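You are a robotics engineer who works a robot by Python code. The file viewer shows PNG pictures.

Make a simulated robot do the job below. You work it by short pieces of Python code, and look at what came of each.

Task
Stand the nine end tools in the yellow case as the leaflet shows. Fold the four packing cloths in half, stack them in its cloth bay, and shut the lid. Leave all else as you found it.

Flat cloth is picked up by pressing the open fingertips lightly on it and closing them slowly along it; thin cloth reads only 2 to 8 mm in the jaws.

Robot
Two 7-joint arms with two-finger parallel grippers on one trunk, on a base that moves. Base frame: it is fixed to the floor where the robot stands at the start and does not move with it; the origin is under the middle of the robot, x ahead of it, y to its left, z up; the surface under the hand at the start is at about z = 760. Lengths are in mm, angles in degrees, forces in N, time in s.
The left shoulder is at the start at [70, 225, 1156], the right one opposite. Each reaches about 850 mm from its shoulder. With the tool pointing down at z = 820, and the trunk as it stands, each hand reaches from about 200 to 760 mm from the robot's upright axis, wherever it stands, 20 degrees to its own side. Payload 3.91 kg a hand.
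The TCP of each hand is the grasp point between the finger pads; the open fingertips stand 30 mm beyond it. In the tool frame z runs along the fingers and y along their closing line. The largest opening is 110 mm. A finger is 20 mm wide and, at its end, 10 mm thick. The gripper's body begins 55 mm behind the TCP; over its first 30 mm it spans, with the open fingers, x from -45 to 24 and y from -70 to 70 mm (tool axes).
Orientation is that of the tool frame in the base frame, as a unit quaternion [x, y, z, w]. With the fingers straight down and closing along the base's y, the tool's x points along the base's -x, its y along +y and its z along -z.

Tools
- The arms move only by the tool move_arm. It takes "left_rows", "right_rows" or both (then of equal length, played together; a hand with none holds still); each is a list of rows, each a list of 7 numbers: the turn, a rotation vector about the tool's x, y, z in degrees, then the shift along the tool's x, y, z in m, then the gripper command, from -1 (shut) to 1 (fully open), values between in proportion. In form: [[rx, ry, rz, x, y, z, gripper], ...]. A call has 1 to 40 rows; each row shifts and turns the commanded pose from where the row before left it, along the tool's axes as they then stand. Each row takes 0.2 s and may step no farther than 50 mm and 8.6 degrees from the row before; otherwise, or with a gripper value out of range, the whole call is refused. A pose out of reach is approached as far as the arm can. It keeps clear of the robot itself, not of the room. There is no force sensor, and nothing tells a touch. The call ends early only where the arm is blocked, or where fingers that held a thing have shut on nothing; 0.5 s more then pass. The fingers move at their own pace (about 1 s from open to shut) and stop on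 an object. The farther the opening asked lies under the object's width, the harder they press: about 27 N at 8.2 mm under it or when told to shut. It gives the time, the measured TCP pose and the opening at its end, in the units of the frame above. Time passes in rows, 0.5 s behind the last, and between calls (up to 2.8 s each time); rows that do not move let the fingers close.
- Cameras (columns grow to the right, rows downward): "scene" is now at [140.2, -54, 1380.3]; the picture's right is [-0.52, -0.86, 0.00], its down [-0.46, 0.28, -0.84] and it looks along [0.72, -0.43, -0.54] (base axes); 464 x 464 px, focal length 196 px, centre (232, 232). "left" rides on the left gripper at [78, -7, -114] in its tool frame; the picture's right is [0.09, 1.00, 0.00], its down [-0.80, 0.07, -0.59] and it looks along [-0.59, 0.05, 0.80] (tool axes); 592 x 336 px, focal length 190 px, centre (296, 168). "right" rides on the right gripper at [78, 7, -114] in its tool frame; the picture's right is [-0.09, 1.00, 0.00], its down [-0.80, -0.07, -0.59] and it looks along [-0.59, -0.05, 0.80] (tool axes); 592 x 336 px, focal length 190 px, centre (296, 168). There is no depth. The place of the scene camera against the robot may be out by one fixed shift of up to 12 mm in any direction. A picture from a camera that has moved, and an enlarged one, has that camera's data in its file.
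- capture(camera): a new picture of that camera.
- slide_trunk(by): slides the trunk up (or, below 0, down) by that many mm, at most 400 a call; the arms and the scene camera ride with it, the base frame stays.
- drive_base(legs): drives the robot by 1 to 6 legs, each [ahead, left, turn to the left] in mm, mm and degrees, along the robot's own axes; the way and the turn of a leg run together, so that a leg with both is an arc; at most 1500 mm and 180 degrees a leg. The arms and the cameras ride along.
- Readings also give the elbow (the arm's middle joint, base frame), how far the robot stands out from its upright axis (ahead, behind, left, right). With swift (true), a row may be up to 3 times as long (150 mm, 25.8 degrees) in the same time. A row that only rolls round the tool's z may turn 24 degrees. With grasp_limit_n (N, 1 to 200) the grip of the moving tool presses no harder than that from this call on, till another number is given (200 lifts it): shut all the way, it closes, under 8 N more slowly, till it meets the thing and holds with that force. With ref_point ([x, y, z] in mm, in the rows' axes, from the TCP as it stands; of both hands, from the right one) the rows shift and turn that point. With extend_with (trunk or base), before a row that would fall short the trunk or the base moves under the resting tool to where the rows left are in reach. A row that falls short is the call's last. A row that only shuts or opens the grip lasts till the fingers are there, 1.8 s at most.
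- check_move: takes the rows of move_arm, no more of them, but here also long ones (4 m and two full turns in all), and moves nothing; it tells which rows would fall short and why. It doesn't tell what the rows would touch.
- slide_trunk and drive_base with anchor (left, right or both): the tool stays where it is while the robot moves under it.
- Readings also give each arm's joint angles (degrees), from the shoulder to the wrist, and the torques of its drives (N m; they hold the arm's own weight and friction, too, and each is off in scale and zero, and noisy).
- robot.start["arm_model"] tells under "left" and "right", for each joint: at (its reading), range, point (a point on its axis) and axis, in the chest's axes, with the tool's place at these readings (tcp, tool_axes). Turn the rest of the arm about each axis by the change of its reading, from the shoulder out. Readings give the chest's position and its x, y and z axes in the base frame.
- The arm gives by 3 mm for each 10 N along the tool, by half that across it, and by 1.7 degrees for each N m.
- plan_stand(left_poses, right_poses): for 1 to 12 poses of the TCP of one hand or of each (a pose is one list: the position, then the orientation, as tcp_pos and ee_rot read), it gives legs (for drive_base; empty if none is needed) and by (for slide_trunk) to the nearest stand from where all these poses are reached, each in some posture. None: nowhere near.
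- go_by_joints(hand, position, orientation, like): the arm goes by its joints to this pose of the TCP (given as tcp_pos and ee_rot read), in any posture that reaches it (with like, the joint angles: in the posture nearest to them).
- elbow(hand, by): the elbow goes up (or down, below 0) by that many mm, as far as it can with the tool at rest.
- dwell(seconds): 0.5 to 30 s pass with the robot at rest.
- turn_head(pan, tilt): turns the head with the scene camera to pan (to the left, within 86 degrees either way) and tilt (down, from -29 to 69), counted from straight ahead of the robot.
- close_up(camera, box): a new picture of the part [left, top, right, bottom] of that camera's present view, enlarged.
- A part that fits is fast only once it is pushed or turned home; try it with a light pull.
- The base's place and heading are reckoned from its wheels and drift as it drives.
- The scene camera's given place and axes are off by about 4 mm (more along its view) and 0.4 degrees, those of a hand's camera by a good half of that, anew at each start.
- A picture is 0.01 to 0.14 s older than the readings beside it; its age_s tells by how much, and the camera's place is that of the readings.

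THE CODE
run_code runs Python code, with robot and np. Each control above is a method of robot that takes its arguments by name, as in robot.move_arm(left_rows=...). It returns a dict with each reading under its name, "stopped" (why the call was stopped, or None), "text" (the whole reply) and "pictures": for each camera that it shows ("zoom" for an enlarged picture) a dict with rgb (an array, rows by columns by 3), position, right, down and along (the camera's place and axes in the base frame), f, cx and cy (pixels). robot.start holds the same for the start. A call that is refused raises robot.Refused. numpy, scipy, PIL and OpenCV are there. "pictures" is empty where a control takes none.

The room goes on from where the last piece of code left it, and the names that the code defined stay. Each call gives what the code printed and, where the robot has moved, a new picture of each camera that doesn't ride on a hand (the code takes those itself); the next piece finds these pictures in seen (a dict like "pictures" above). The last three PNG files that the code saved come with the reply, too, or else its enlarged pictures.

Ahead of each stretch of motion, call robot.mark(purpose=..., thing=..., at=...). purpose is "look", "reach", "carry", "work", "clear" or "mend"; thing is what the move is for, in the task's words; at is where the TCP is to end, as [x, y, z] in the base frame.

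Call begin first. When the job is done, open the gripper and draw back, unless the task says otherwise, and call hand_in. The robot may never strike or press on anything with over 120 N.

Request:
begin()

```text
The code runs in /workdir/runs/start0.
time: 0.0
left_tcp_pos: [511.9, 14.2, 1206.1]
left_ee_rot: [-0.001, 1.0, -0.001, 0.0]
left_width: 109.9
left_joint angles: [149.6, -12.5, -141.2, 60.1, -80.7, 80.0, 138.9]
left_joint torques: [15.47, 7.05, 0.22, -6.38, 0.11, -0.22, 0.03]
left_elbow: [230.0, 148.0, 1398.0]
right_tcp_pos: [325.0, -301.7, 1184.2]
right_ee_rot: [-0.001, 1.0, 0.002, -0.001]
right_width: 109.9
right_joint angles: [12.7, 145.4, 20.2, 119.3, -83.8, 63.6, 127.3]
right_joint torques: [5.71, 4.9, 4.02, -6.6, -0.08, 0.05, -0.02]
right_elbow: [33.0, -390.0, 1405.0]
trunk travel left (down, up): [-651.0, 289.0]
robot x, y, heading: [-0.2, 0.1, 0.0]
stands out: [560.0, 260.0, 290.0, 470.0]
chest position: [3.5, -1.8, 1155.5]
chest axes: [[1.0, 0.0, -0.0031], [0.0, 1.0, 0.0015], [0.0031, -0.0015, 1.0]]
head pan, tilt: [-31.1, 32.6]
at 0 s; pictures: scene
```

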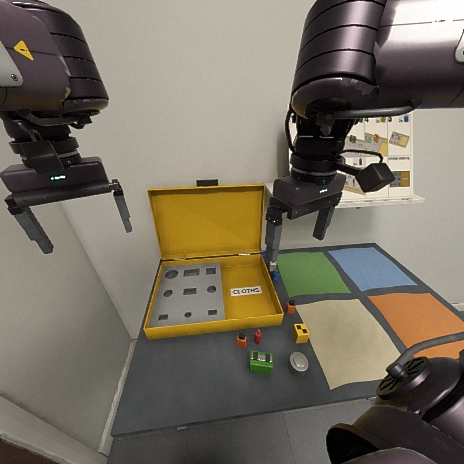

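```python
import numpy as np, cv2, json
from PIL import Image
print(robot.start.keys())
print(robot.start['text'])
print(robot.start['arm_model'])
def save(p,name,scale=1):
    im=Image.fromarray(np.asarray(p['rgb']).astype(np.uint8))
    if scale!=1: im=im.resize((int(im.width*scale),int(im.height*scale)),Image.LANCZOS)
    im.save(name)
def info(p): return {k:v for k,v in p.items() if k!='rgb'}
r=robot.close_up(camera='scene',box=[130,170,330,390]); print(r['text']); z1=r['pictures']['zoom']; print(info(z1), z1['rgb'].shape); save(z1,'z1.png')
r=robot.capture(camera='left'); pl=r['pictures']['left']; save(pl,'l.png',2); print(info(pl))
r=robot.capture(camera='right'); pr=r['pictures']['right']; save(pr,'r.png',2); print(info(pr))
```

```text
dict_keys(['stopped', 'text', 'time', 'left_tcp_pos', 'left_ee_rot', 'left_width', 'left_joint angles', 'left_joint torques', 'left_elbow', 'right_tcp_pos', 'right_ee_rot', 'right_width', 'right_joint angles', 'right_joint torques', 'right_elbow', 'trunk travel left (down, up)', 'robot x, y, heading', 'stands out', 'chest position', 'chest axes', 'head pan, tilt', 'pictures', 'arm_model'])
time: 0.0
left_tcp_pos: [511.9, 14.2, 1206.1]
left_ee_rot: [-0.001, 1.0, -0.001, 0.0]
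left_width: 109.9
left_joint angles: [149.6, -12.5, -141.2, 60.1, -80.7, 80.0, 138.9]
left_joint torques: [15.47, 7.05, 0.22, -6.38, 0.11, -0.22, 0.03]
left_elbow: [230.0, 148.0, 1398.0]
right_tcp_pos: [325.0, -301.7, 1184.2]
right_ee_rot: [-0.001, 1.0, 0.002, -0.001]
right_width: 109.9
right_joint angles: [12.7, 145.4, 20.2, 119.3, -83.8, 63.6, 127.3]
right_joint torques: [5.71, 4.9, 4.02, -6.6, -0.08, 0.05, -0.02]
right_elbow: [33.0, -390.0, 1405.0]
trunk travel left (down, up): [-651.0, 289.0]
robot x, y, heading: [-0.2, 0.1, 0.0]
stands out: [560.0, 260.0, 290.0, 470.0]
chest position: [3.5, -1.8, 1155.5]
chest axes: [[1.0, 0.0, -0.0031], [0.0, 1.0, 0.0015], [0.0031, -0.0015, 1.0]]
head pan, tilt: [-31.1, 32.6]
{'left': {'at': [149.59, -12.55, -141.19, 60.1, -80.75, 80.03, 138.92], 'range': [[-66.0, 170.0], [-23.0, 147.0], [-147.0, 147.0], [2.0, 144.0], [-84.0, 84.0], [-115.0, 115.0], [-172.0, 172.0]], 'point': [[66.5, 156.8, 0.2], [66.5, 226.8, 0.0], [110.7, 207.3, 76.0], [226.0, 149.7, 243.0], [447.7, -29.9, 256.8], [503.4, 18.7, 243.9], [503.7, 18.4, 188.9]], 'axis': [[0.0, -1.0, 0.0015], [-0.864, 0.0008, 0.5036], [-0.4915, 0.2159, -0.8437], [0.6267, 0.7603, -0.1705], [-0.1247, -0.1182, -0.9851], [-0.6584, 0.7526, -0.007], [-0.0057, 0.0042, 1.0]], 'slides': [False, False, False, False, False, False, False], 'tcp': [504.5, 17.9, 53.9], 'tool_axes': [[-1.0, -0.0019, -0.0057], [-0.0019, 1.0, -0.0042], [0.0057, -0.0042, -1.0]]}, 'right': {'at': [12.75, 145.42, 20.19, 119.32, -83.77, 63.56, 127.27], 'range': [[-66.0, 170.0], [-23.0, 147.0], [-147.0, 147.0], [2.0, 144.0], [-84.0, 84.0], [-115.0, 115.0], [-172.0, 172.0]], 'point': [[66.5, -153.2, 0.6], [66.5, -223.2, 0.7], [49.9, -274.2, 73.0], [28.6, -387.4, 249.8], [276.1, -244.7, 255.0], [317.0, -298.1, 221.8], [317.2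, -298.1, 166.8]], 'axis': [[0.0, -1.0, 0.0015], [-0.9747, -0.0003, -0.2237], [-0.1841, -0.5663, 0.8033], [-0.4555, 0.7734, 0.4408], [0.266, -0.3543, 0.8965], [0.7951, 0.6064, 0.0037], [0.0044, 0.0003, -1.0]], 'slides': [False, False, False, False, False, False, False], 'tcp': [317.8, -298.0, 31.8], 'tool_axes': [[-1.0, -0.001, -0.0044], [-0.001, 1.0, 0.0003], [0.0044, 0.0003, -1.0]]}}
2.11 times; it has an f, cx and cy of its own
{'position': array([ 140.2,  -54. , 1380.3]), 'right': array([-5.164e-01, -8.563e-01,  3.000e-04]), 'down': array([-0.4645,  0.2798, -0.8402]), 'along': array([ 0.7194, -0.434 , -0.5423]), 'f': 412.4, 'cx': 236.2, 'cy': 130.8, 'age_s': 0.124} (464, 464, 3)
{'position': array([ 434.2,    7.9, 1320.3]), 'right': array([-8.840e-02,  9.961e-01, -2.000e-04]), 'down': array([0.8011, 0.0712, 0.5943]), 'along': array([ 0.592 ,  0.0524, -0.8042]), 'f': 190.0, 'cx': 296.0, 'cy': 168.0, 'age_s': 0.119}
{'position': array([ 247.1, -295.2, 1298. ]), 'right': array([0.0886, 0.9961, 0.004 ]), 'down': array([ 0.8019, -0.0738,  0.5929]), 'along': array([ 0.5909, -0.0493, -0.8053]), 'f': 190.0, 'cx': 296.0, 'cy': 168.0, 'age_s': 0.094}
at 0 s; pictures: z1.png, l.png, r.png
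```

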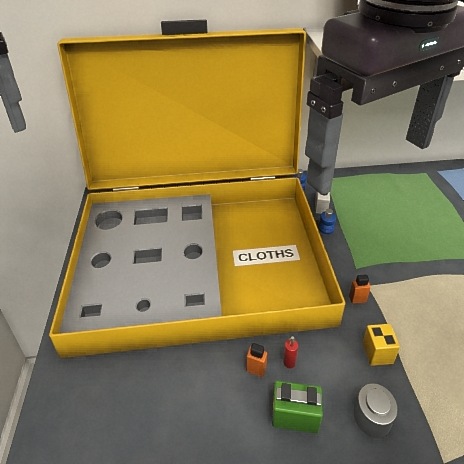

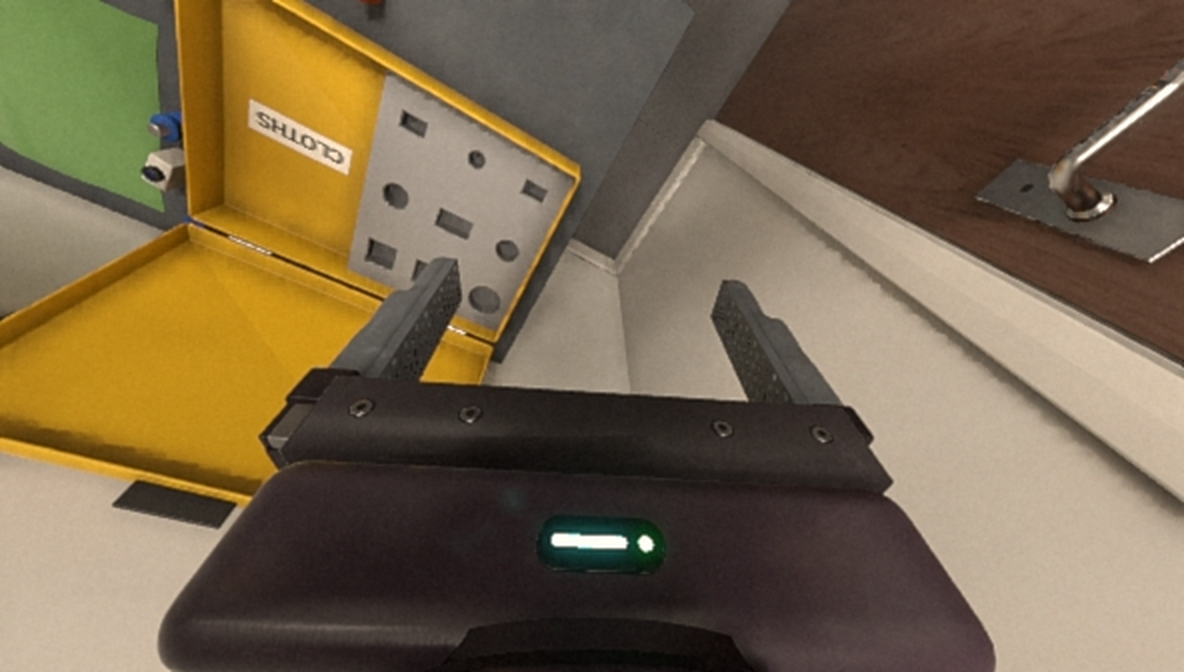

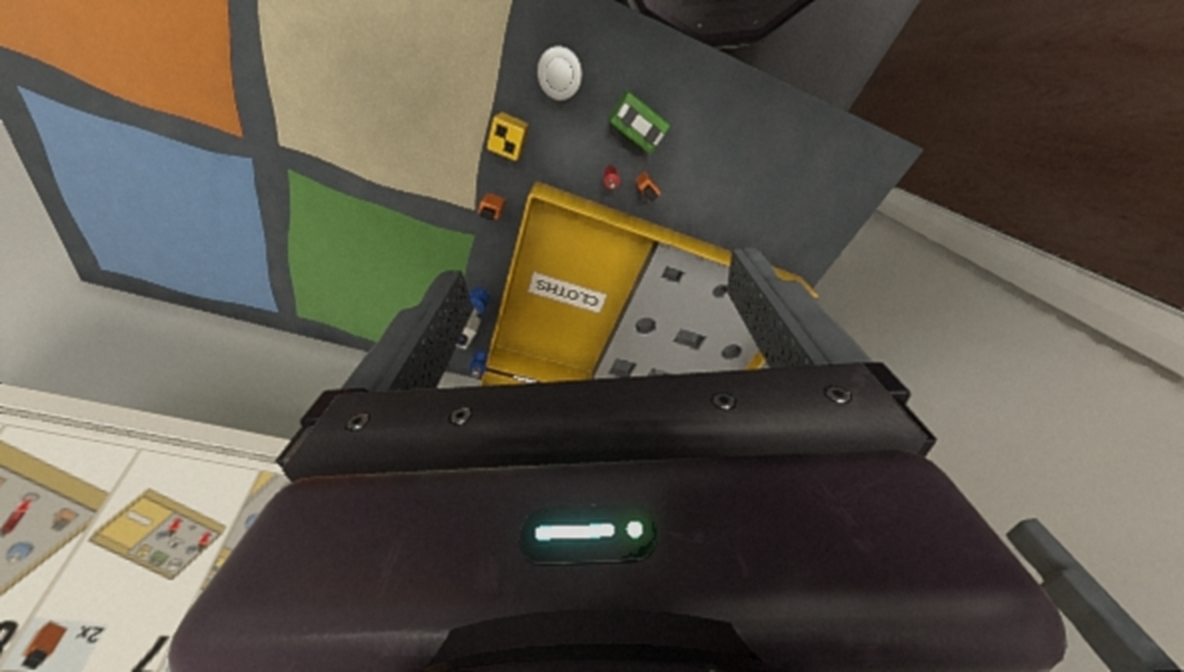

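```python
r=robot.close_up(camera='scene',box=[325,105,425,205]); z=r['pictures']['zoom']; save(z,'a.png',2); print(info(z))
r=robot.close_up(camera='right',box=[0,190,150,336]); z=r['pictures']['zoom']; z['rgb']=z['rgb'][::-1,::-1]; save(z,'b.png',2); print(info(z),z['rgb'].shape)
r=robot.close_up(camera='right',box=[200,10,370,200]); z=r['pictures']['zoom']; z['rgb']=z['rgb'][::-1,::-1]; save(z,'c.png',2); print(info(z))
```

```text
{'position': array([ 140.2,  -54. , 1380.3]), 'right': array([-5.164e-01, -8.563e-01,  3.000e-04]), 'down': array([-0.4645,  0.2798, -0.8402]), 'along': array([ 0.7194, -0.434 , -0.5423]), 'f': 907.2, 'cx': -431.5, 'cy': 589.3, 'age_s': 0.124}
{'position': array([ 247.1, -295.2, 1298. ]), 'right': array([0.0886, 0.9961, 0.004 ]), 'down': array([ 0.8019, -0.0738,  0.5929]), 'along': array([ 0.5909, -0.0493, -0.8053]), 'f': 437.2, 'cx': 681.2, 'cy': -50.6, 'age_s': 0.094} (336, 592, 3)
{'position': array([ 247.1, -295.2, 1298. ]), 'right': array([0.0886, 0.9961, 0.004 ]), 'down': array([ 0.8019, -0.0738,  0.5929]), 'along': array([ 0.5909, -0.0493, -0.8053]), 'f': 336.0, 'cx': 315.5, 'cy': 279.4, 'age_s': 0.094}
at 0 s; pictures: a.png, b.png, c.png
```

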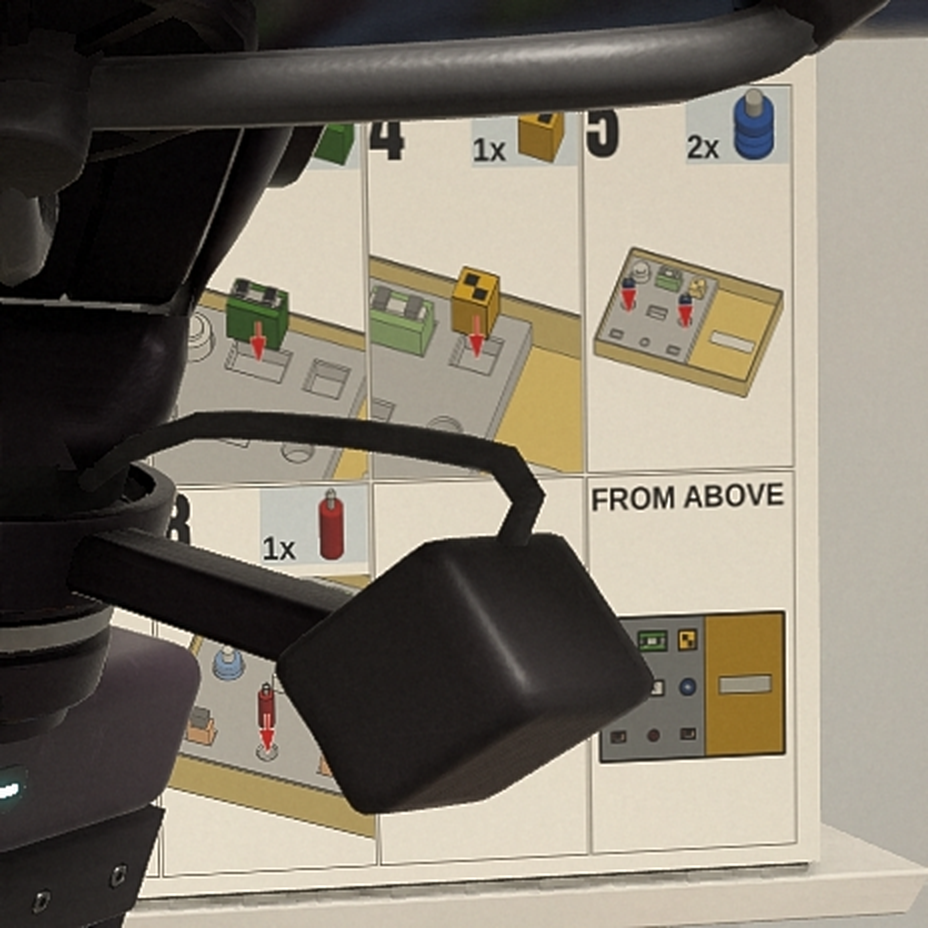

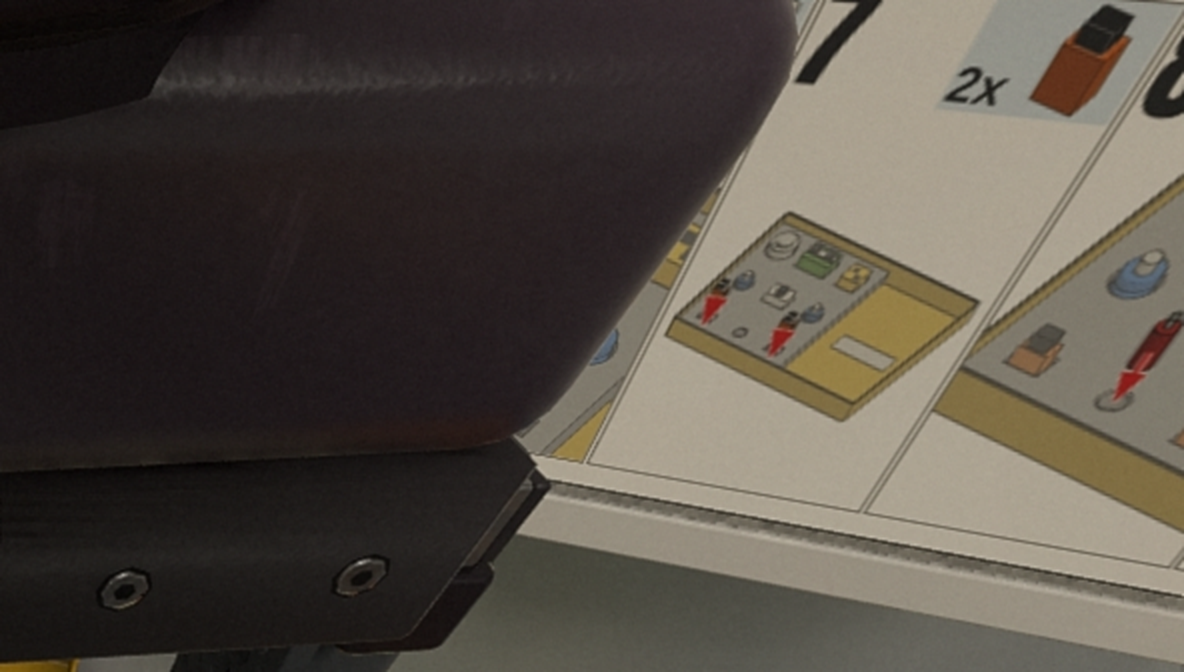

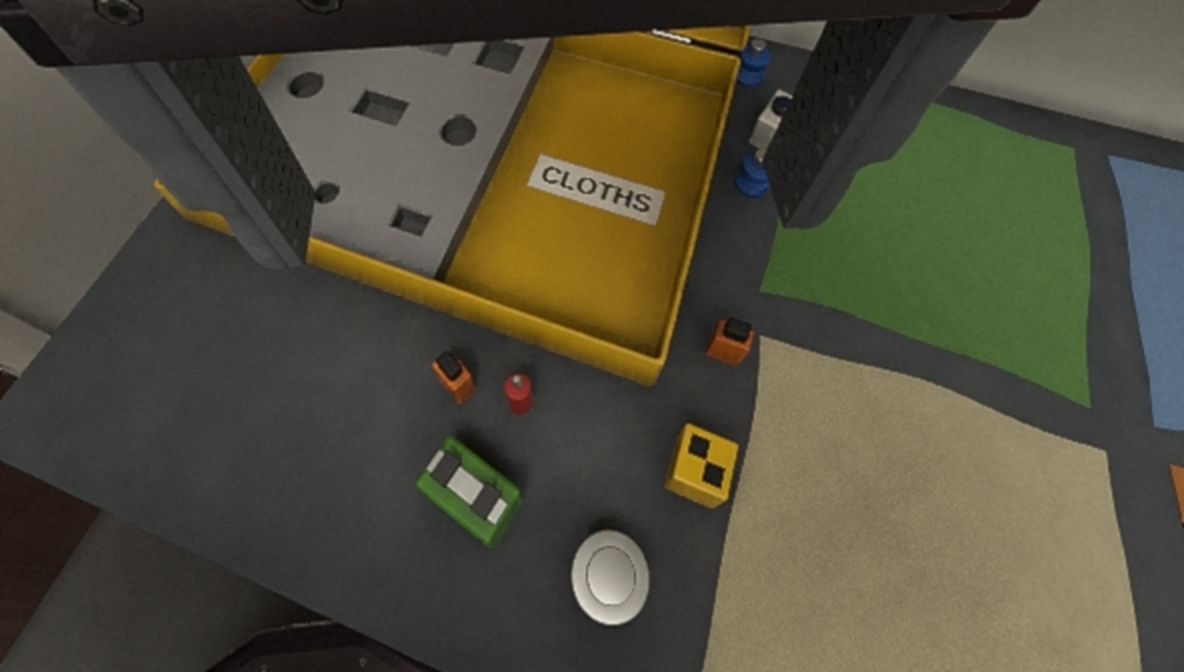

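```python
from scipy.spatial.transform import Rotation as Rot
np.set_printoptions(precision=1,suppress=True,linewidth=160)
def ray(p,u,v):
    d=np.array(p['along'])+np.array(p['right'])*(u-p['cx'])/p['f']+np.array(p['down'])*(v-p['cy'])/p['f']
    return np.array(p['position'],float), d/np.linalg.norm(d)
def hit(p,u,v,z):
    o,d=ray(p,u,v); return o+d*(z-o[2])/d[2]
def proj(p,X):
    X=np.asarray(X,float)-np.array(p['position'])
    a=X@np.array(p['along'])
    return np.stack([p['cx']+p['f']*(X@np.array(p['right']))/a, p['cy']+p['f']*(X@np.array(p['down']))/a],-1)
def tri(obs):
    A=np.zeros((3,3)); b=np.zeros(3)
    for p,u,v in obs:
        o,d=ray(p,u,v); M=np.eye(3)-np.outer(d,d); A+=M; b+=M@o
    X=np.linalg.solve(A,b)
    return X,[float(np.linalg.norm(np.cross(X-ray(p,u,v)[0],ray(p,u,v)[1]))) for p,u,v in obs]
def ortho(p,z,xr,yr,s=1.0,grid=100,name=None):
    xs=np.arange(xr[1],xr[0],-1/s); ys=np.arange(yr[1],yr[0],-1/s)
    X,Y=np.meshgrid(xs,ys,indexing='ij')
    P=np.stack([X,Y,np.full_like(X,z)],-1)
    uv=proj(p,P).astype(np.float32)
    im=cv2.remap(np.ascontiguousarray(p['rgb']),uv[...,0]-0.5,uv[...,1]-0.5,cv2.INTER_CUBIC)
    im[((P-np.array(p['position']))@np.array(p['along']))<=0]=0
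    if grid:
        ov=im.copy()
        for x in np.arange(np.ceil(xr[0]/grid)*grid,xr[1],grid):
            r_=int((xr[1]-x)*s); cv2.line(ov,(0,r_),(im.shape[1],r_),(0,255,255),1); cv2.putText(im,str(int(x)),(2,r_-2),0,0.4,(255,255,0),1); cv2.putText(ov,str(int(x)),(2,r_-2),0,0.4,(255,255,0),1)
        for y in np.arange(np.ceil(yr[0]/grid)*grid,yr[1],grid):
            c=int((yr[1]-y)*s); cv2.line(ov,(c,0),(c,im.shape[0]),(0,255,255),1); cv2.putText(im,str(int(y)),(c+2,12),0,0.4,(255,255,0),1); cv2.putText(ov,str(int(y)),(c+2,12),0,0.4,(255,255,0),1)
        im=cv2.addWeighted(im,0.7,ov,0.3,0)
    if name: Image.fromarray(im).save(name)
    return im
ps=robot.capture(camera='scene')['pictures']['scene']
ps0,pl0,pr0=ps,pl,pr
ortho(ps,760,(-200,900),(-1300,400),0.7,name='a.png')
ortho(pr,760,(-200,900),(-1300,400),0.7,name='b.png')
ortho(pl,760,(-200,900),(-1300,400),0.7,name='c.png')
```

```text
at 0 s; pictures: a.png, b.png, c.png
```

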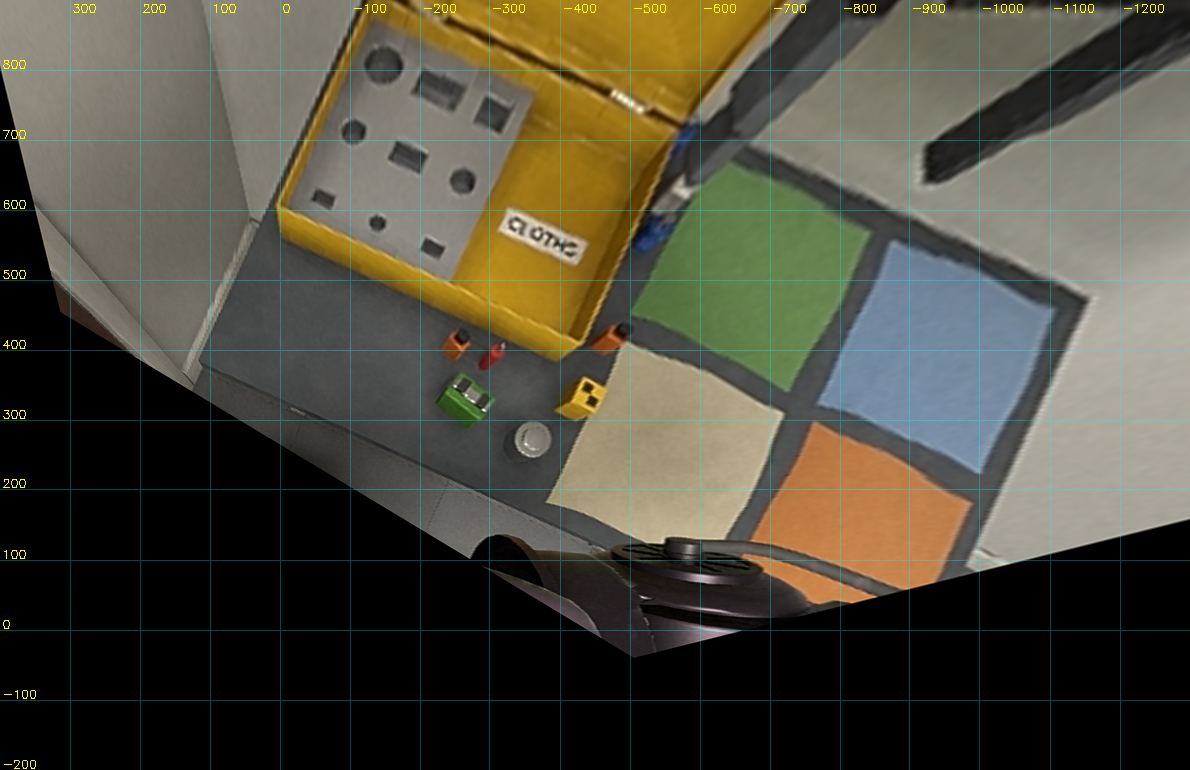

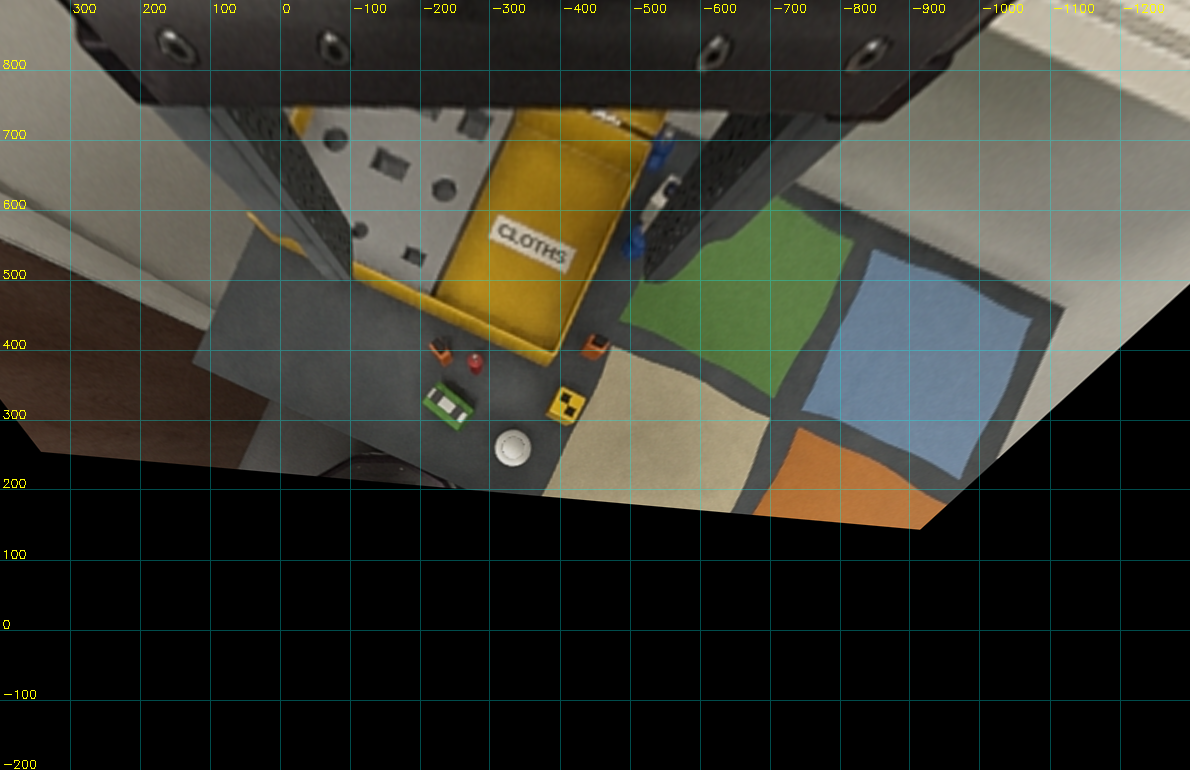

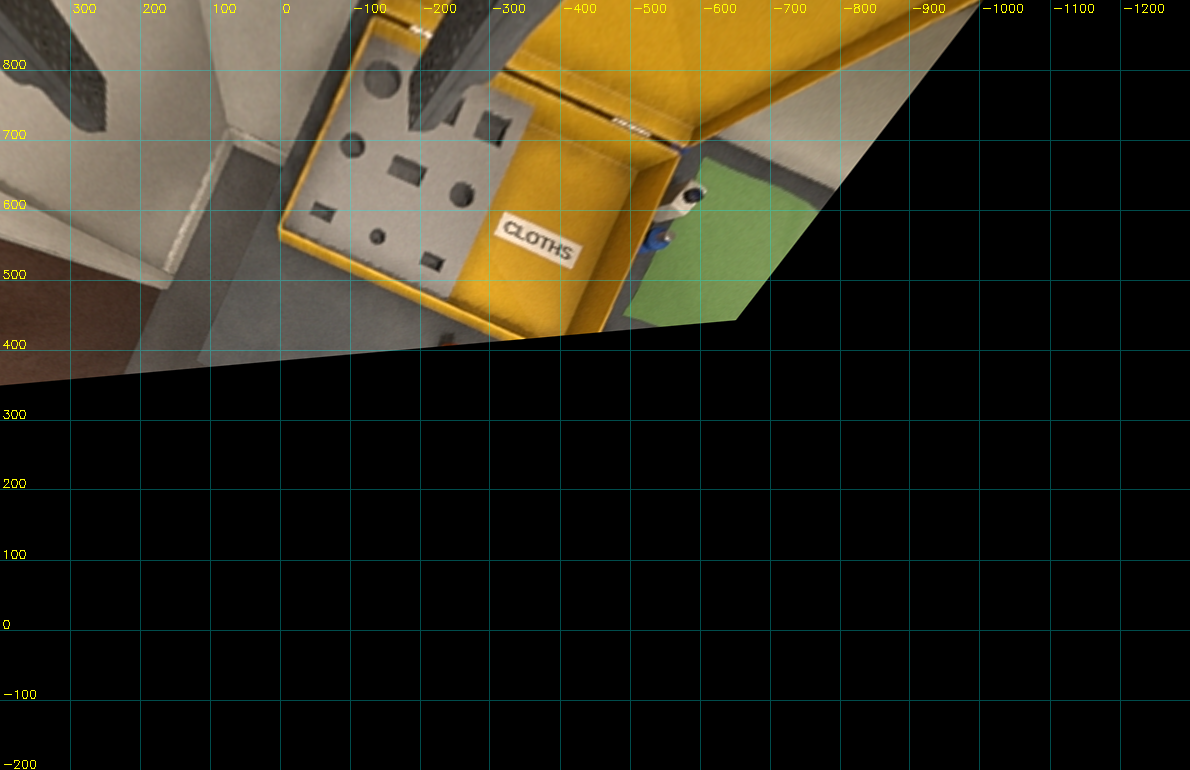

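```python
import time
SZ={'scene':(464,464),'left':(592,336),'right':(592,336)}
def mosaic(cam,box=None,k=6):
    W,H=SZ[cam]
    base=robot.capture(camera=cam)['pictures'][cam]
    if box is None: box=[0,0,W,H]
    tw,th=W/k,H/k
    nx=max(1,int(np.ceil((box[2]-box[0])/(tw-1)-1e-6))); ny=max(1,int(np.ceil((box[3]-box[1])/(th-1)-1e-6)))
    f=base['f']*k; cx=(base['cx']-box[0])*k; cy=(base['cy']-box[1])*k
    OW,OH=int((box[2]-box[0])*k),int((box[3]-box[1])*k)
    out=np.zeros((OH,OW,3),np.uint8)
    xs=np.linspace(box[0],max(box[0],box[2]-tw),nx); ys=np.linspace(box[1],max(box[1],box[3]-th),ny)
    for y in ys:
        for x in xs:
            x=min(x,W-tw); y=min(y,H-th)
            z=robot.close_up(camera=cam,box=[float(x),float(y),float(x+tw),float(y+th)])['pictures']['zoom']
            s=f/z['f']
            M=np.array([[s,0,cx-s*z['cx']+0.5*s-0.5],[0,s,cy-s*z['cy']+0.5*s-0.5]])
            w=cv2.warpAffine(np.ascontiguousarray(z['rgb']),M,(OW,OH),flags=cv2.INTER_CUBIC,borderMode=cv2.BORDER_REPLICATE)
            m=cv2.warpAffine(np.ones(z['rgb'].shape[:2],np.uint8),M,(OW,OH),flags=cv2.INTER_NEAREST)
            out[m>0]=w[m>0]
    p=dict(base); p.update(rgb=out,f=f,cx=cx,cy=cy,cam=cam)
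    return p
t=time.time()
ms0=mosaic('scene',[130,170,330,390]); print(time.time()-t, ms0['rgb'].shape)
save(ms0,'a.png')
r=robot.close_up(camera='scene',box=[130.3,170.4,130.3+464/6,170.4+464/6]); print(r['text'],info(r['pictures']['zoom']))
print(repr(ms0['right']),ms0['position'].tolist(),ms0['right'].tolist())
```

```text
3.0429821014404297 (1320, 1200, 3)
6.00 times; it has an f, cx and cy of its own {'position': array([ 140.2,  -54. , 1380.3]), 'right': array([-0.5, -0.9,  0. ]), 'down': array([-0.5,  0.3, -0.8]), 'along': array([ 0.7, -0.4, -0.5]), 'f': 1173.7, 'cx': 610.5, 'cy': 369.8, 'age_s': 0.124}
array([-0.5, -0.9,  0. ]) [140.2, -54.0, 1380.3] [-0.5164, -0.8563, 0.0003]
at 0 s; pictures: a.png
```

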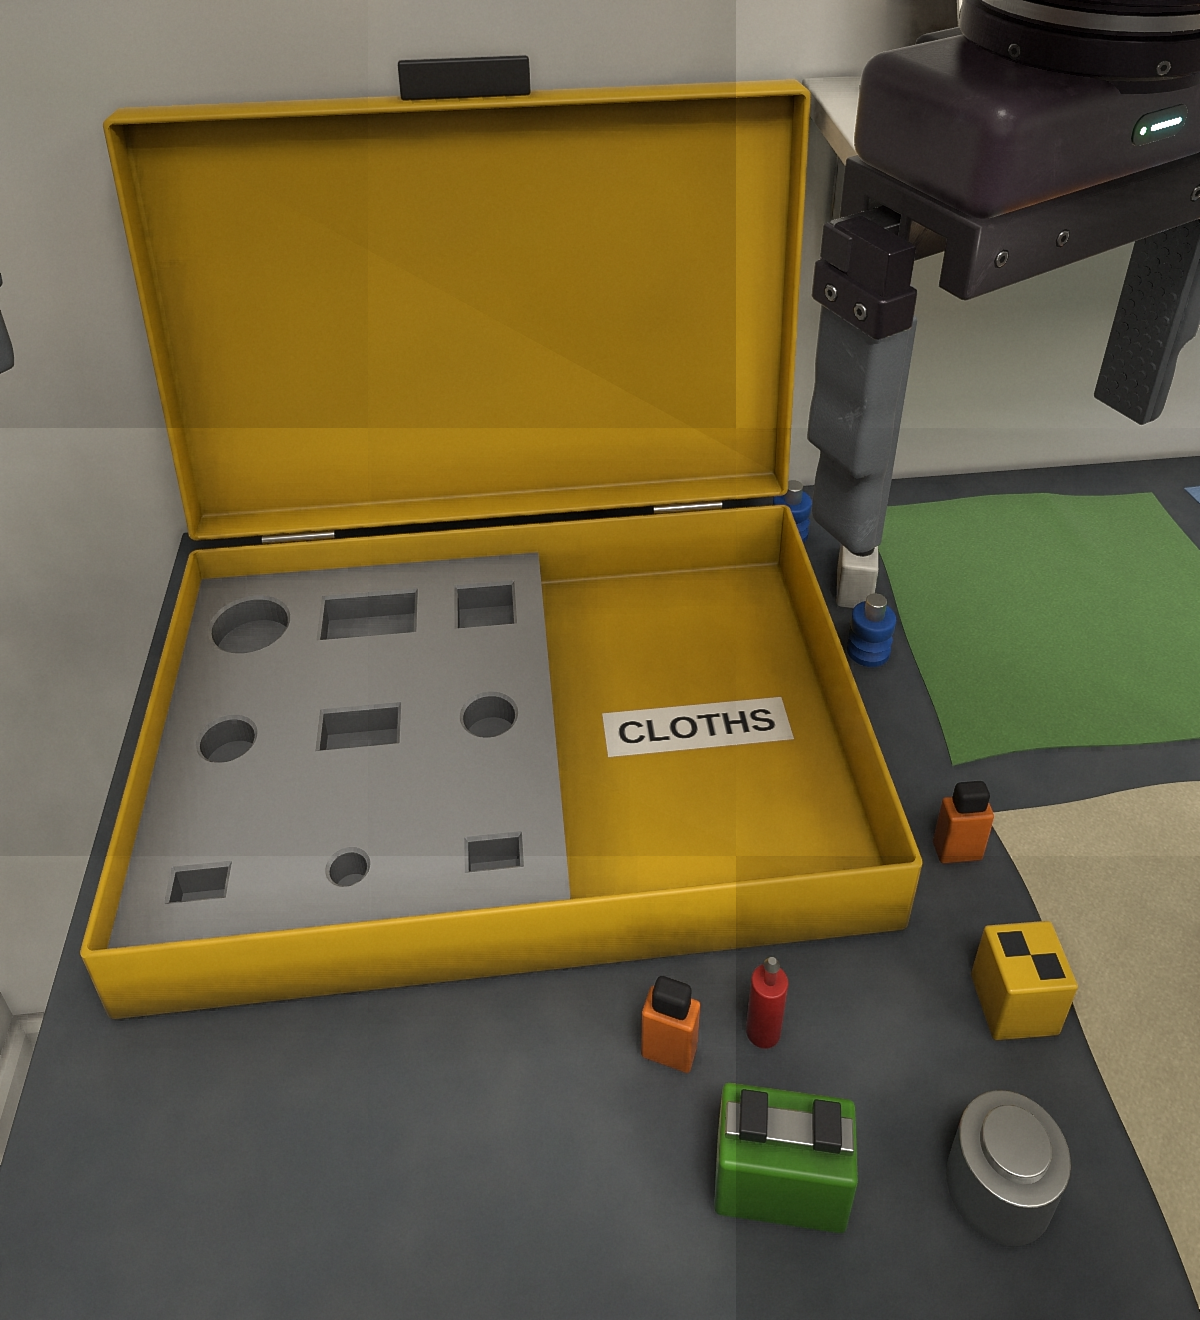

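```python
MS0=mosaic('scene'); ML0=mosaic('left'); MR0=mosaic('right')
def crop(p,box,name=None,scale=1.0,grid=0,pts=None,rot=False):
    x0,y0,x1,y1=[int(v) for v in box]
    H,W=p['rgb'].shape[:2]
    x0=max(0,x0);y0=max(0,y0);x1=min(W,x1);y1=min(H,y1)
    im=np.ascontiguousarray(p['rgb'][y0:y1,x0:x1])
    if scale!=1: im=cv2.resize(im,None,fx=scale,fy=scale,interpolation=cv2.INTER_CUBIC if scale>1 else cv2.INTER_AREA)
    if grid:
        for x in range((x0//grid+1)*grid,x1,grid):
            c=int((x-x0)*scale); cv2.line(im,(c,0),(c,8),(0,255,255),1); cv2.putText(im,str(x),(c+2,18),0,0.4,(0,255,255),1)
        for y in range((y0//grid+1)*grid,y1,grid):
            c=int((y-y0)*scale); cv2.line(im,(0,c),(8,c),(0,255,255),1); cv2.putText(im,str(y),(10,c+4),0,0.4,(0,255,255),1)
    if pts is not None:
        for u,v in pts:
            cv2.drawMarker(im,(int(round((u-x0)*scale-0.5)),int(round((v-y0)*scale-0.5))),(255,0,255),cv2.MARKER_CROSS,9,1)
    if rot: im=np.ascontiguousarray(im[::-1,::-1])
    if name: Image.fromarray(im).save(name)
    return im
crop(ML0,[400,0,1800,1150],'a.png')
crop(MR0,[1200,0,2500,1200],'b.png')
```

```text
at 0 s; pictures: a.png, b.png
```

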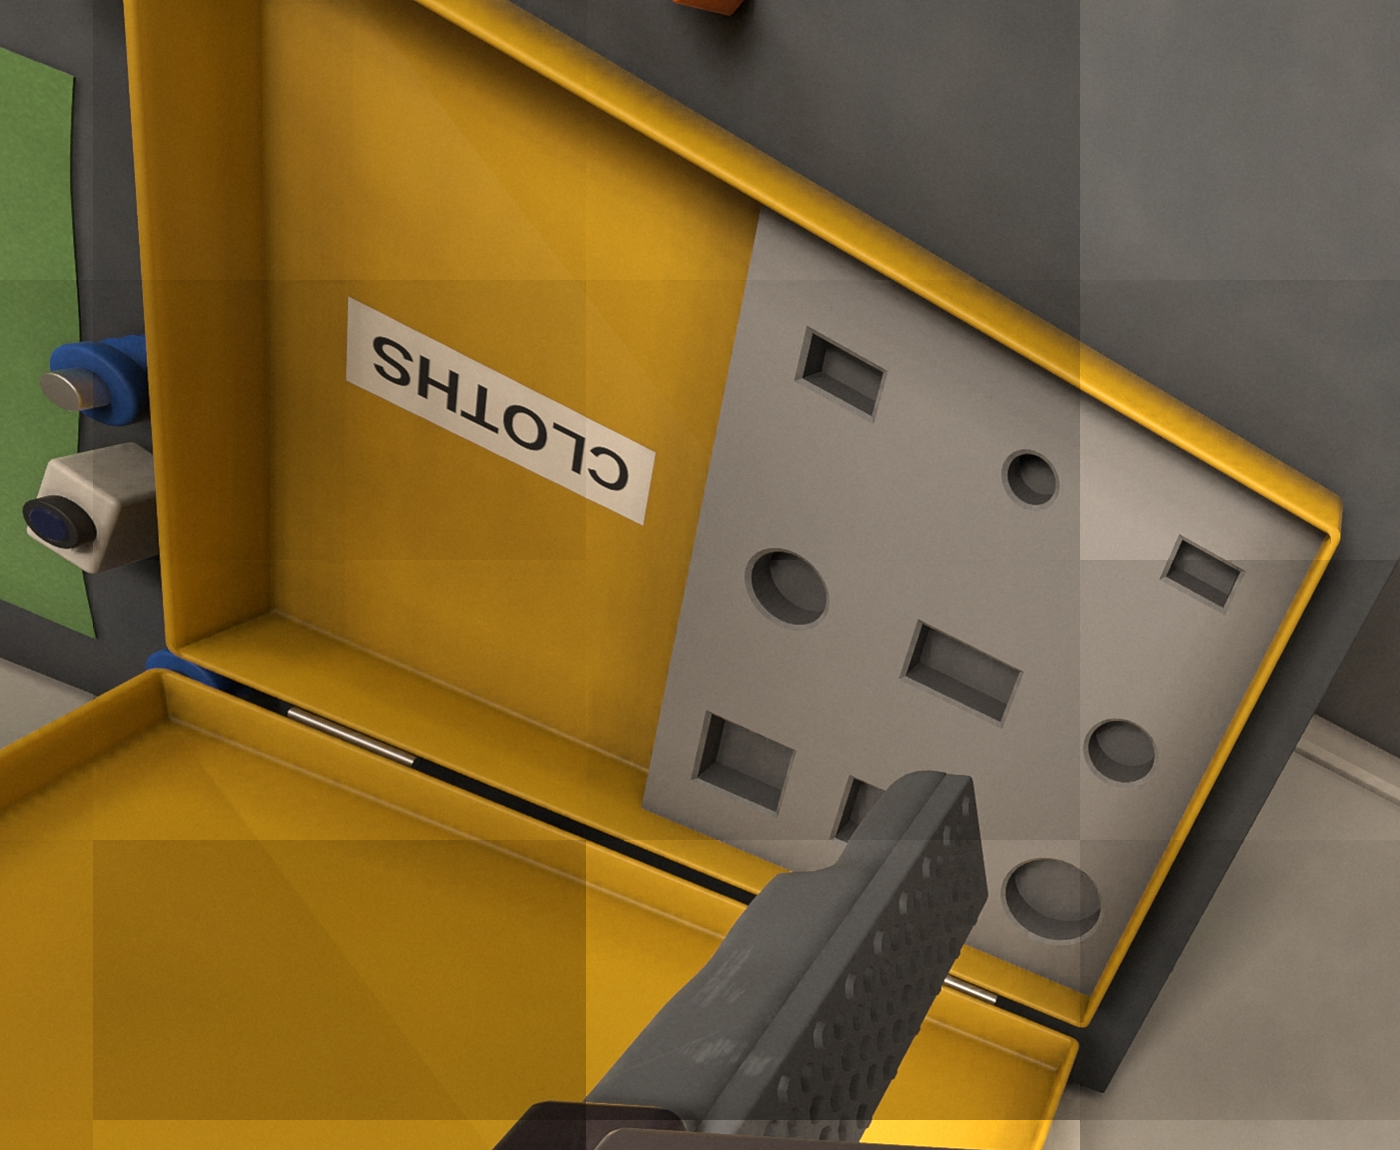

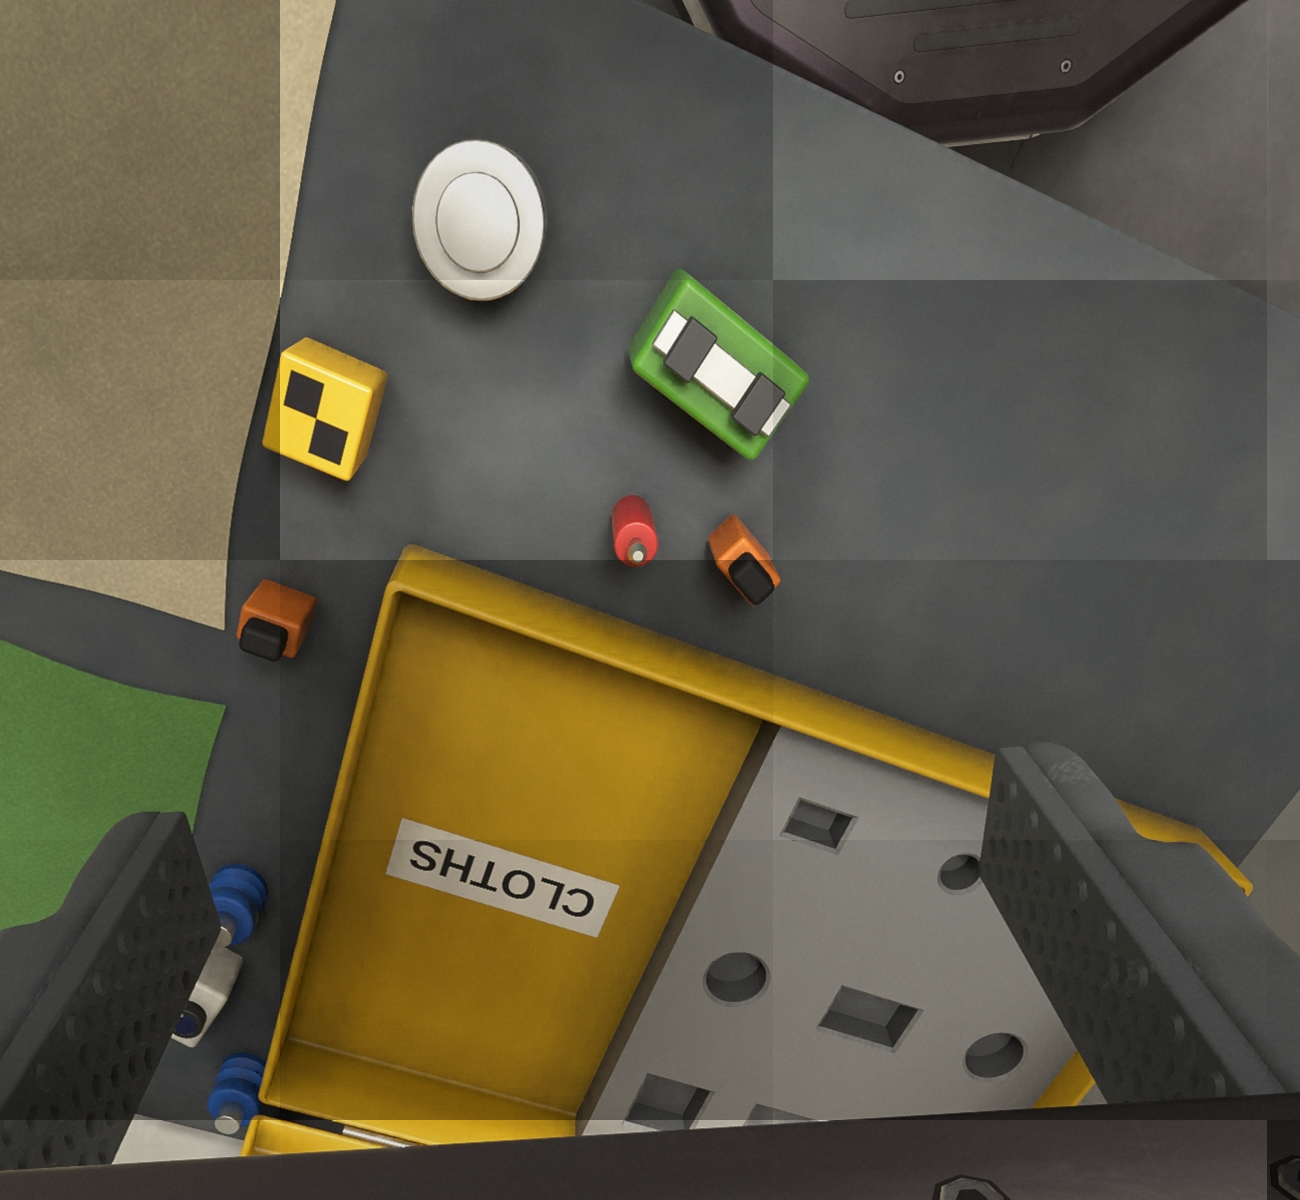

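```python
S={'labTL':(602.5,713.5),'labTR':(781,697.5),'labBR':(793.5,739.5),'labBL':(608,757),
'oRTL':(464.5,837),'oRTR':(521.5,831.5),'oRBR':(523.5,867),'oRBL':(466,872),
'wTL':(319,709),'wTR':(401,702),'wBR':(399,744),'wBL':(316,751.5),
'yTL':(455,587),'yTR':(515,582),'yBR':(516.5,624),'yBL':(455.5,629),
'oLTL':(174,867),'oLTR':(231,861.5),'oLBR':(225.5,897.5),'oLBL':(166,903),
'gcl':(953,765),'ychk':(1030.5,955),'redtop':(771,961),'greytop':(1017,1141),'cFL':(86,953),'cFR':(917,861),'cBR':(787,508),'cBL':(191,552),'foamBR':(539,553),'blue1':(876,600),'blue2':(795,485),'or1':(673,990),'or2':(972,790),'h1':(722,506),'h2':(654,510),'lidBR':(786,493),'lidBL':(193,537)}
L={'labTL':(643,524),'labTR':(347,379),'labBR':(348.5,296.5),'labBL':(655,452),
'oRTL':(874,421),'oRTR':(795,378),'oRBR':(806,326),'oRBL':(887,371),
'wTL':(1003,726),'wTR':(900,677),'wBR':(918,620),'wBL':(1023,670),
'yTL':(778,814),'yTR':(692,774),'yBR':(707,711),'yBL':(796,752),
'oLTL':(1226,612),'oLTR':(1160,576),'oLBR':(1181,535),'oLBL':(1246,571),'gcl':(73,76),'cFL':(1335,536),'cBR':(172,648),'cBL':(1086,1023),'foamBR':(642,806),'blue1':(60,391),'h1':(289,711),'h2':(414,762),'lidBR':(160,673),'lidBL':(1075,1043),'white':(47,521)}
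R_={'labTL':(597,937),'labTR':(386,874),'labBR':(402,818.5),'labBL':(619,885.5),
'oRTL':(839,852),'oRTR':(780,832),'oRBR':(797,797),'oRBL':(858,818),
'wTL':(900,1051),'wTR':(817,1026),'wBR':(839,985),'wBL':(923,1012),'yBR':(647,1073),'yBL':(714,1093),'gcl':(225,705),'ychk':(316.5,418),'redtop':(638,555),'greytop':(477,221),'cFR':(394,587),'cBR':(264,1099),'blue1':(218,938),'blue2':(228,1124),'or1':(752,581),'or2':(261,643),'h1':(342,1129),'white':(182,1024),'cFL':(1249,889),'lidBR':(256,1119)}
OBS0={}
for k,v in S.items(): OBS0.setdefault(k,[]).append((ms0,v[0],v[1]))
for k,v in L.items(): OBS0.setdefault(k,[]).append((ML0,v[0]+400,v[1]))
for k,v in R_.items(): OBS0.setdefault(k,[]).append((MR0,v[0]+1200,v[1]))
for k,o in OBS0.items():
    if len(o)>1:
        X,e=tri(o); h=[x for x in o if x[0]['cam']!='scene']
        print(k,X,np.array(e), tri(h) if len(h)>1 else '')
```

```text
labTL [ 591.4 -314.7  772.6] [5.8 3.5 5.7] (array([ 592.9, -313.5,  766.8]), [3.4254391294349262, 3.4254391294347006])
labTR [ 542.4 -423.6  771.5] [6.1 3.6 6. ] (array([ 543.7, -422.9,  765.8]), [3.6996894086127727, 3.699689408612688])
labBR [ 511.  -409.3  771.6] [5.7 3.7 6. ] (array([ 512. , -408.6,  766.2]), [3.8751805786161295, 3.875180578616248])
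labBL [ 559.9 -300.4  772.5] [5.3 3.5 5.6] (array([ 561.2, -299.2,  767. ]), [3.5536144862936534, 3.553614486293652])
oRTL [ 532.9 -190.9  803.4] [5.2 3.6 5.6] (array([ 534. , -189. ,  797.7]), [3.510397781607506, 3.5103977816074328])
oRTR [ 519.9 -220.   802.6] [5.3 3.7 5.8] (array([ 520.9, -218.3,  796.8]), [3.703493050004779, 3.703493050004762])
oRBR [ 501.5 -212.   801.2] [4.3 3.3 4.9] (array([ 502.2, -210.4,  796.9]), [3.3102459551301058, 3.3102459551298766])
oRBL [ 514.3 -182.8  802.7] [4.7 3.5 4.8] (array([ 515.3, -180.7,  798.3]), [3.12952194685111, 3.1295219468510007])
wTL [ 659.9 -151.4  806.4] [5.3 3.3 5.5] (array([ 662.2, -149.2,  800.4]), [3.252699425292136, 3.252699425291969])
wTR [ 641.1 -197.6  803.4] [5.8 3.6 6. ] (array([ 643.2, -195.6,  797. ]), [3.5597221050245573, 3.559722105024384])
wBR [ 615.2 -185.9  800.1] [4.4 2.9 4.7] (array([ 616.6, -184.3,  795.4]), [2.892825471658296, 2.8928254716582846])
wBL [ 633.6 -140.2  803.5] [4.2 2.7 3.6] (array([ 635.3, -138.2,  799.3]), [2.0134192082437856, 2.0134192082437257])
yTL [ 726.7 -275.   796.7] [3.7 3.7] 
yTR [ 708.  -313.1  797.3] [4.3 4.3] 
yBR [ 667.5 -292.4  800.4] [5.4 3.1 5.4] (array([ 669.4, -291.1,  795.4]), [3.233078706826372, 3.233078706826292])
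yBL [ 684.9 -254.7  800.8] [5.3 3.2 4.9] (array([ 686.9, -253. ,  796.1]), [2.894327580316544, 2.8943275803165895])
oLTL [602.6 -48.5 799.8] [3.2 3.2] 
oLTR [588.9 -76.9 801.1] [2.5 2.5] 
oLBR [571.7 -68.2 797.1] [2.7 2.7] 
oLBL [584.1 -39.7 798.4] [2.9 2.9] 
gcl [ 446.5 -486.1  765.4] [6.3 4.3 6.9] (array([ 447.2, -486.1,  759. ]), [4.563747834047628, 4.563747834047719])
ychk [ 311.8 -393.3  838.1] [0.4 0.4] 
redtop [ 368.  -280.   849.1] [1.4 1.4] 
greytop [ 258.6 -327.6  832.9] [0.1 0.1] 
cFL [555.1   0.5 827.6] [3.5 3.  3.9] (array([556.3,   3.2, 824.1]), [2.703892843662135, 2.7038928436620924])
cFR [ 370.2 -373.4  852.9] [1.3 1.3] 
cBR [ 647.8 -505.5  823.9] [6.9 3.4 6.5] (array([ 649.4, -504.6,  819.1]), [3.7088471435175765, 3.7088471435173735])
cBL [ 822.2 -119.3  828.7] [3.8 3.8] 
foamBR [ 729.7 -344.4  794.3] [3.8 3.8] 
blue1 [ 548.7 -505.9  813.1] [6.4 3.4 6.3] (array([ 549.9, -505.8,  807.6]), [3.6721676744622473, 3.672167674462097])
blue2 [ 639.2 -511.9  850.9] [4.2 4.2] 
or1 [ 384.1 -235.8  840.4] [1.5 1.5] 
or2 [ 387.4 -429.7  851.2] [1.4 1.4] 
h1 [ 672.9 -466.2  825.1] [6.  3.  6.3] (array([ 674.5, -465.8,  820.3]), [3.755820305190161, 3.7558203051900145])
h2 [ 700.9 -426.9  820.8] [3.4 3.4] 
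lidBR [ 657.7 -511.7  828.6] [6.9 3.4 6.6] (array([ 659.3, -510.6,  824.1]), [3.779851257385188, 3.779851257385305])
lidBL [ 833.9 -124.8  831.8] [3.2 3.2] 
white [ 602.2 -540.3  807.6] [3.6 3.6] (array([ 602.2, -540.3,  807.6]), [3.5996485993207488, 3.5996485993207106])
at 0 s; pictures: none, as the robot has not moved
```

```python
crop(MS0,[400,2000,2784,2784],'a.png',0.6)
crop(MS0,[1500,700,2600,1750],'b.png',1)
crop(MS0,[0,600,900,1600],'c.png',1)
```

```text
at 0 s; pictures: a.png, b.png, c.png
```

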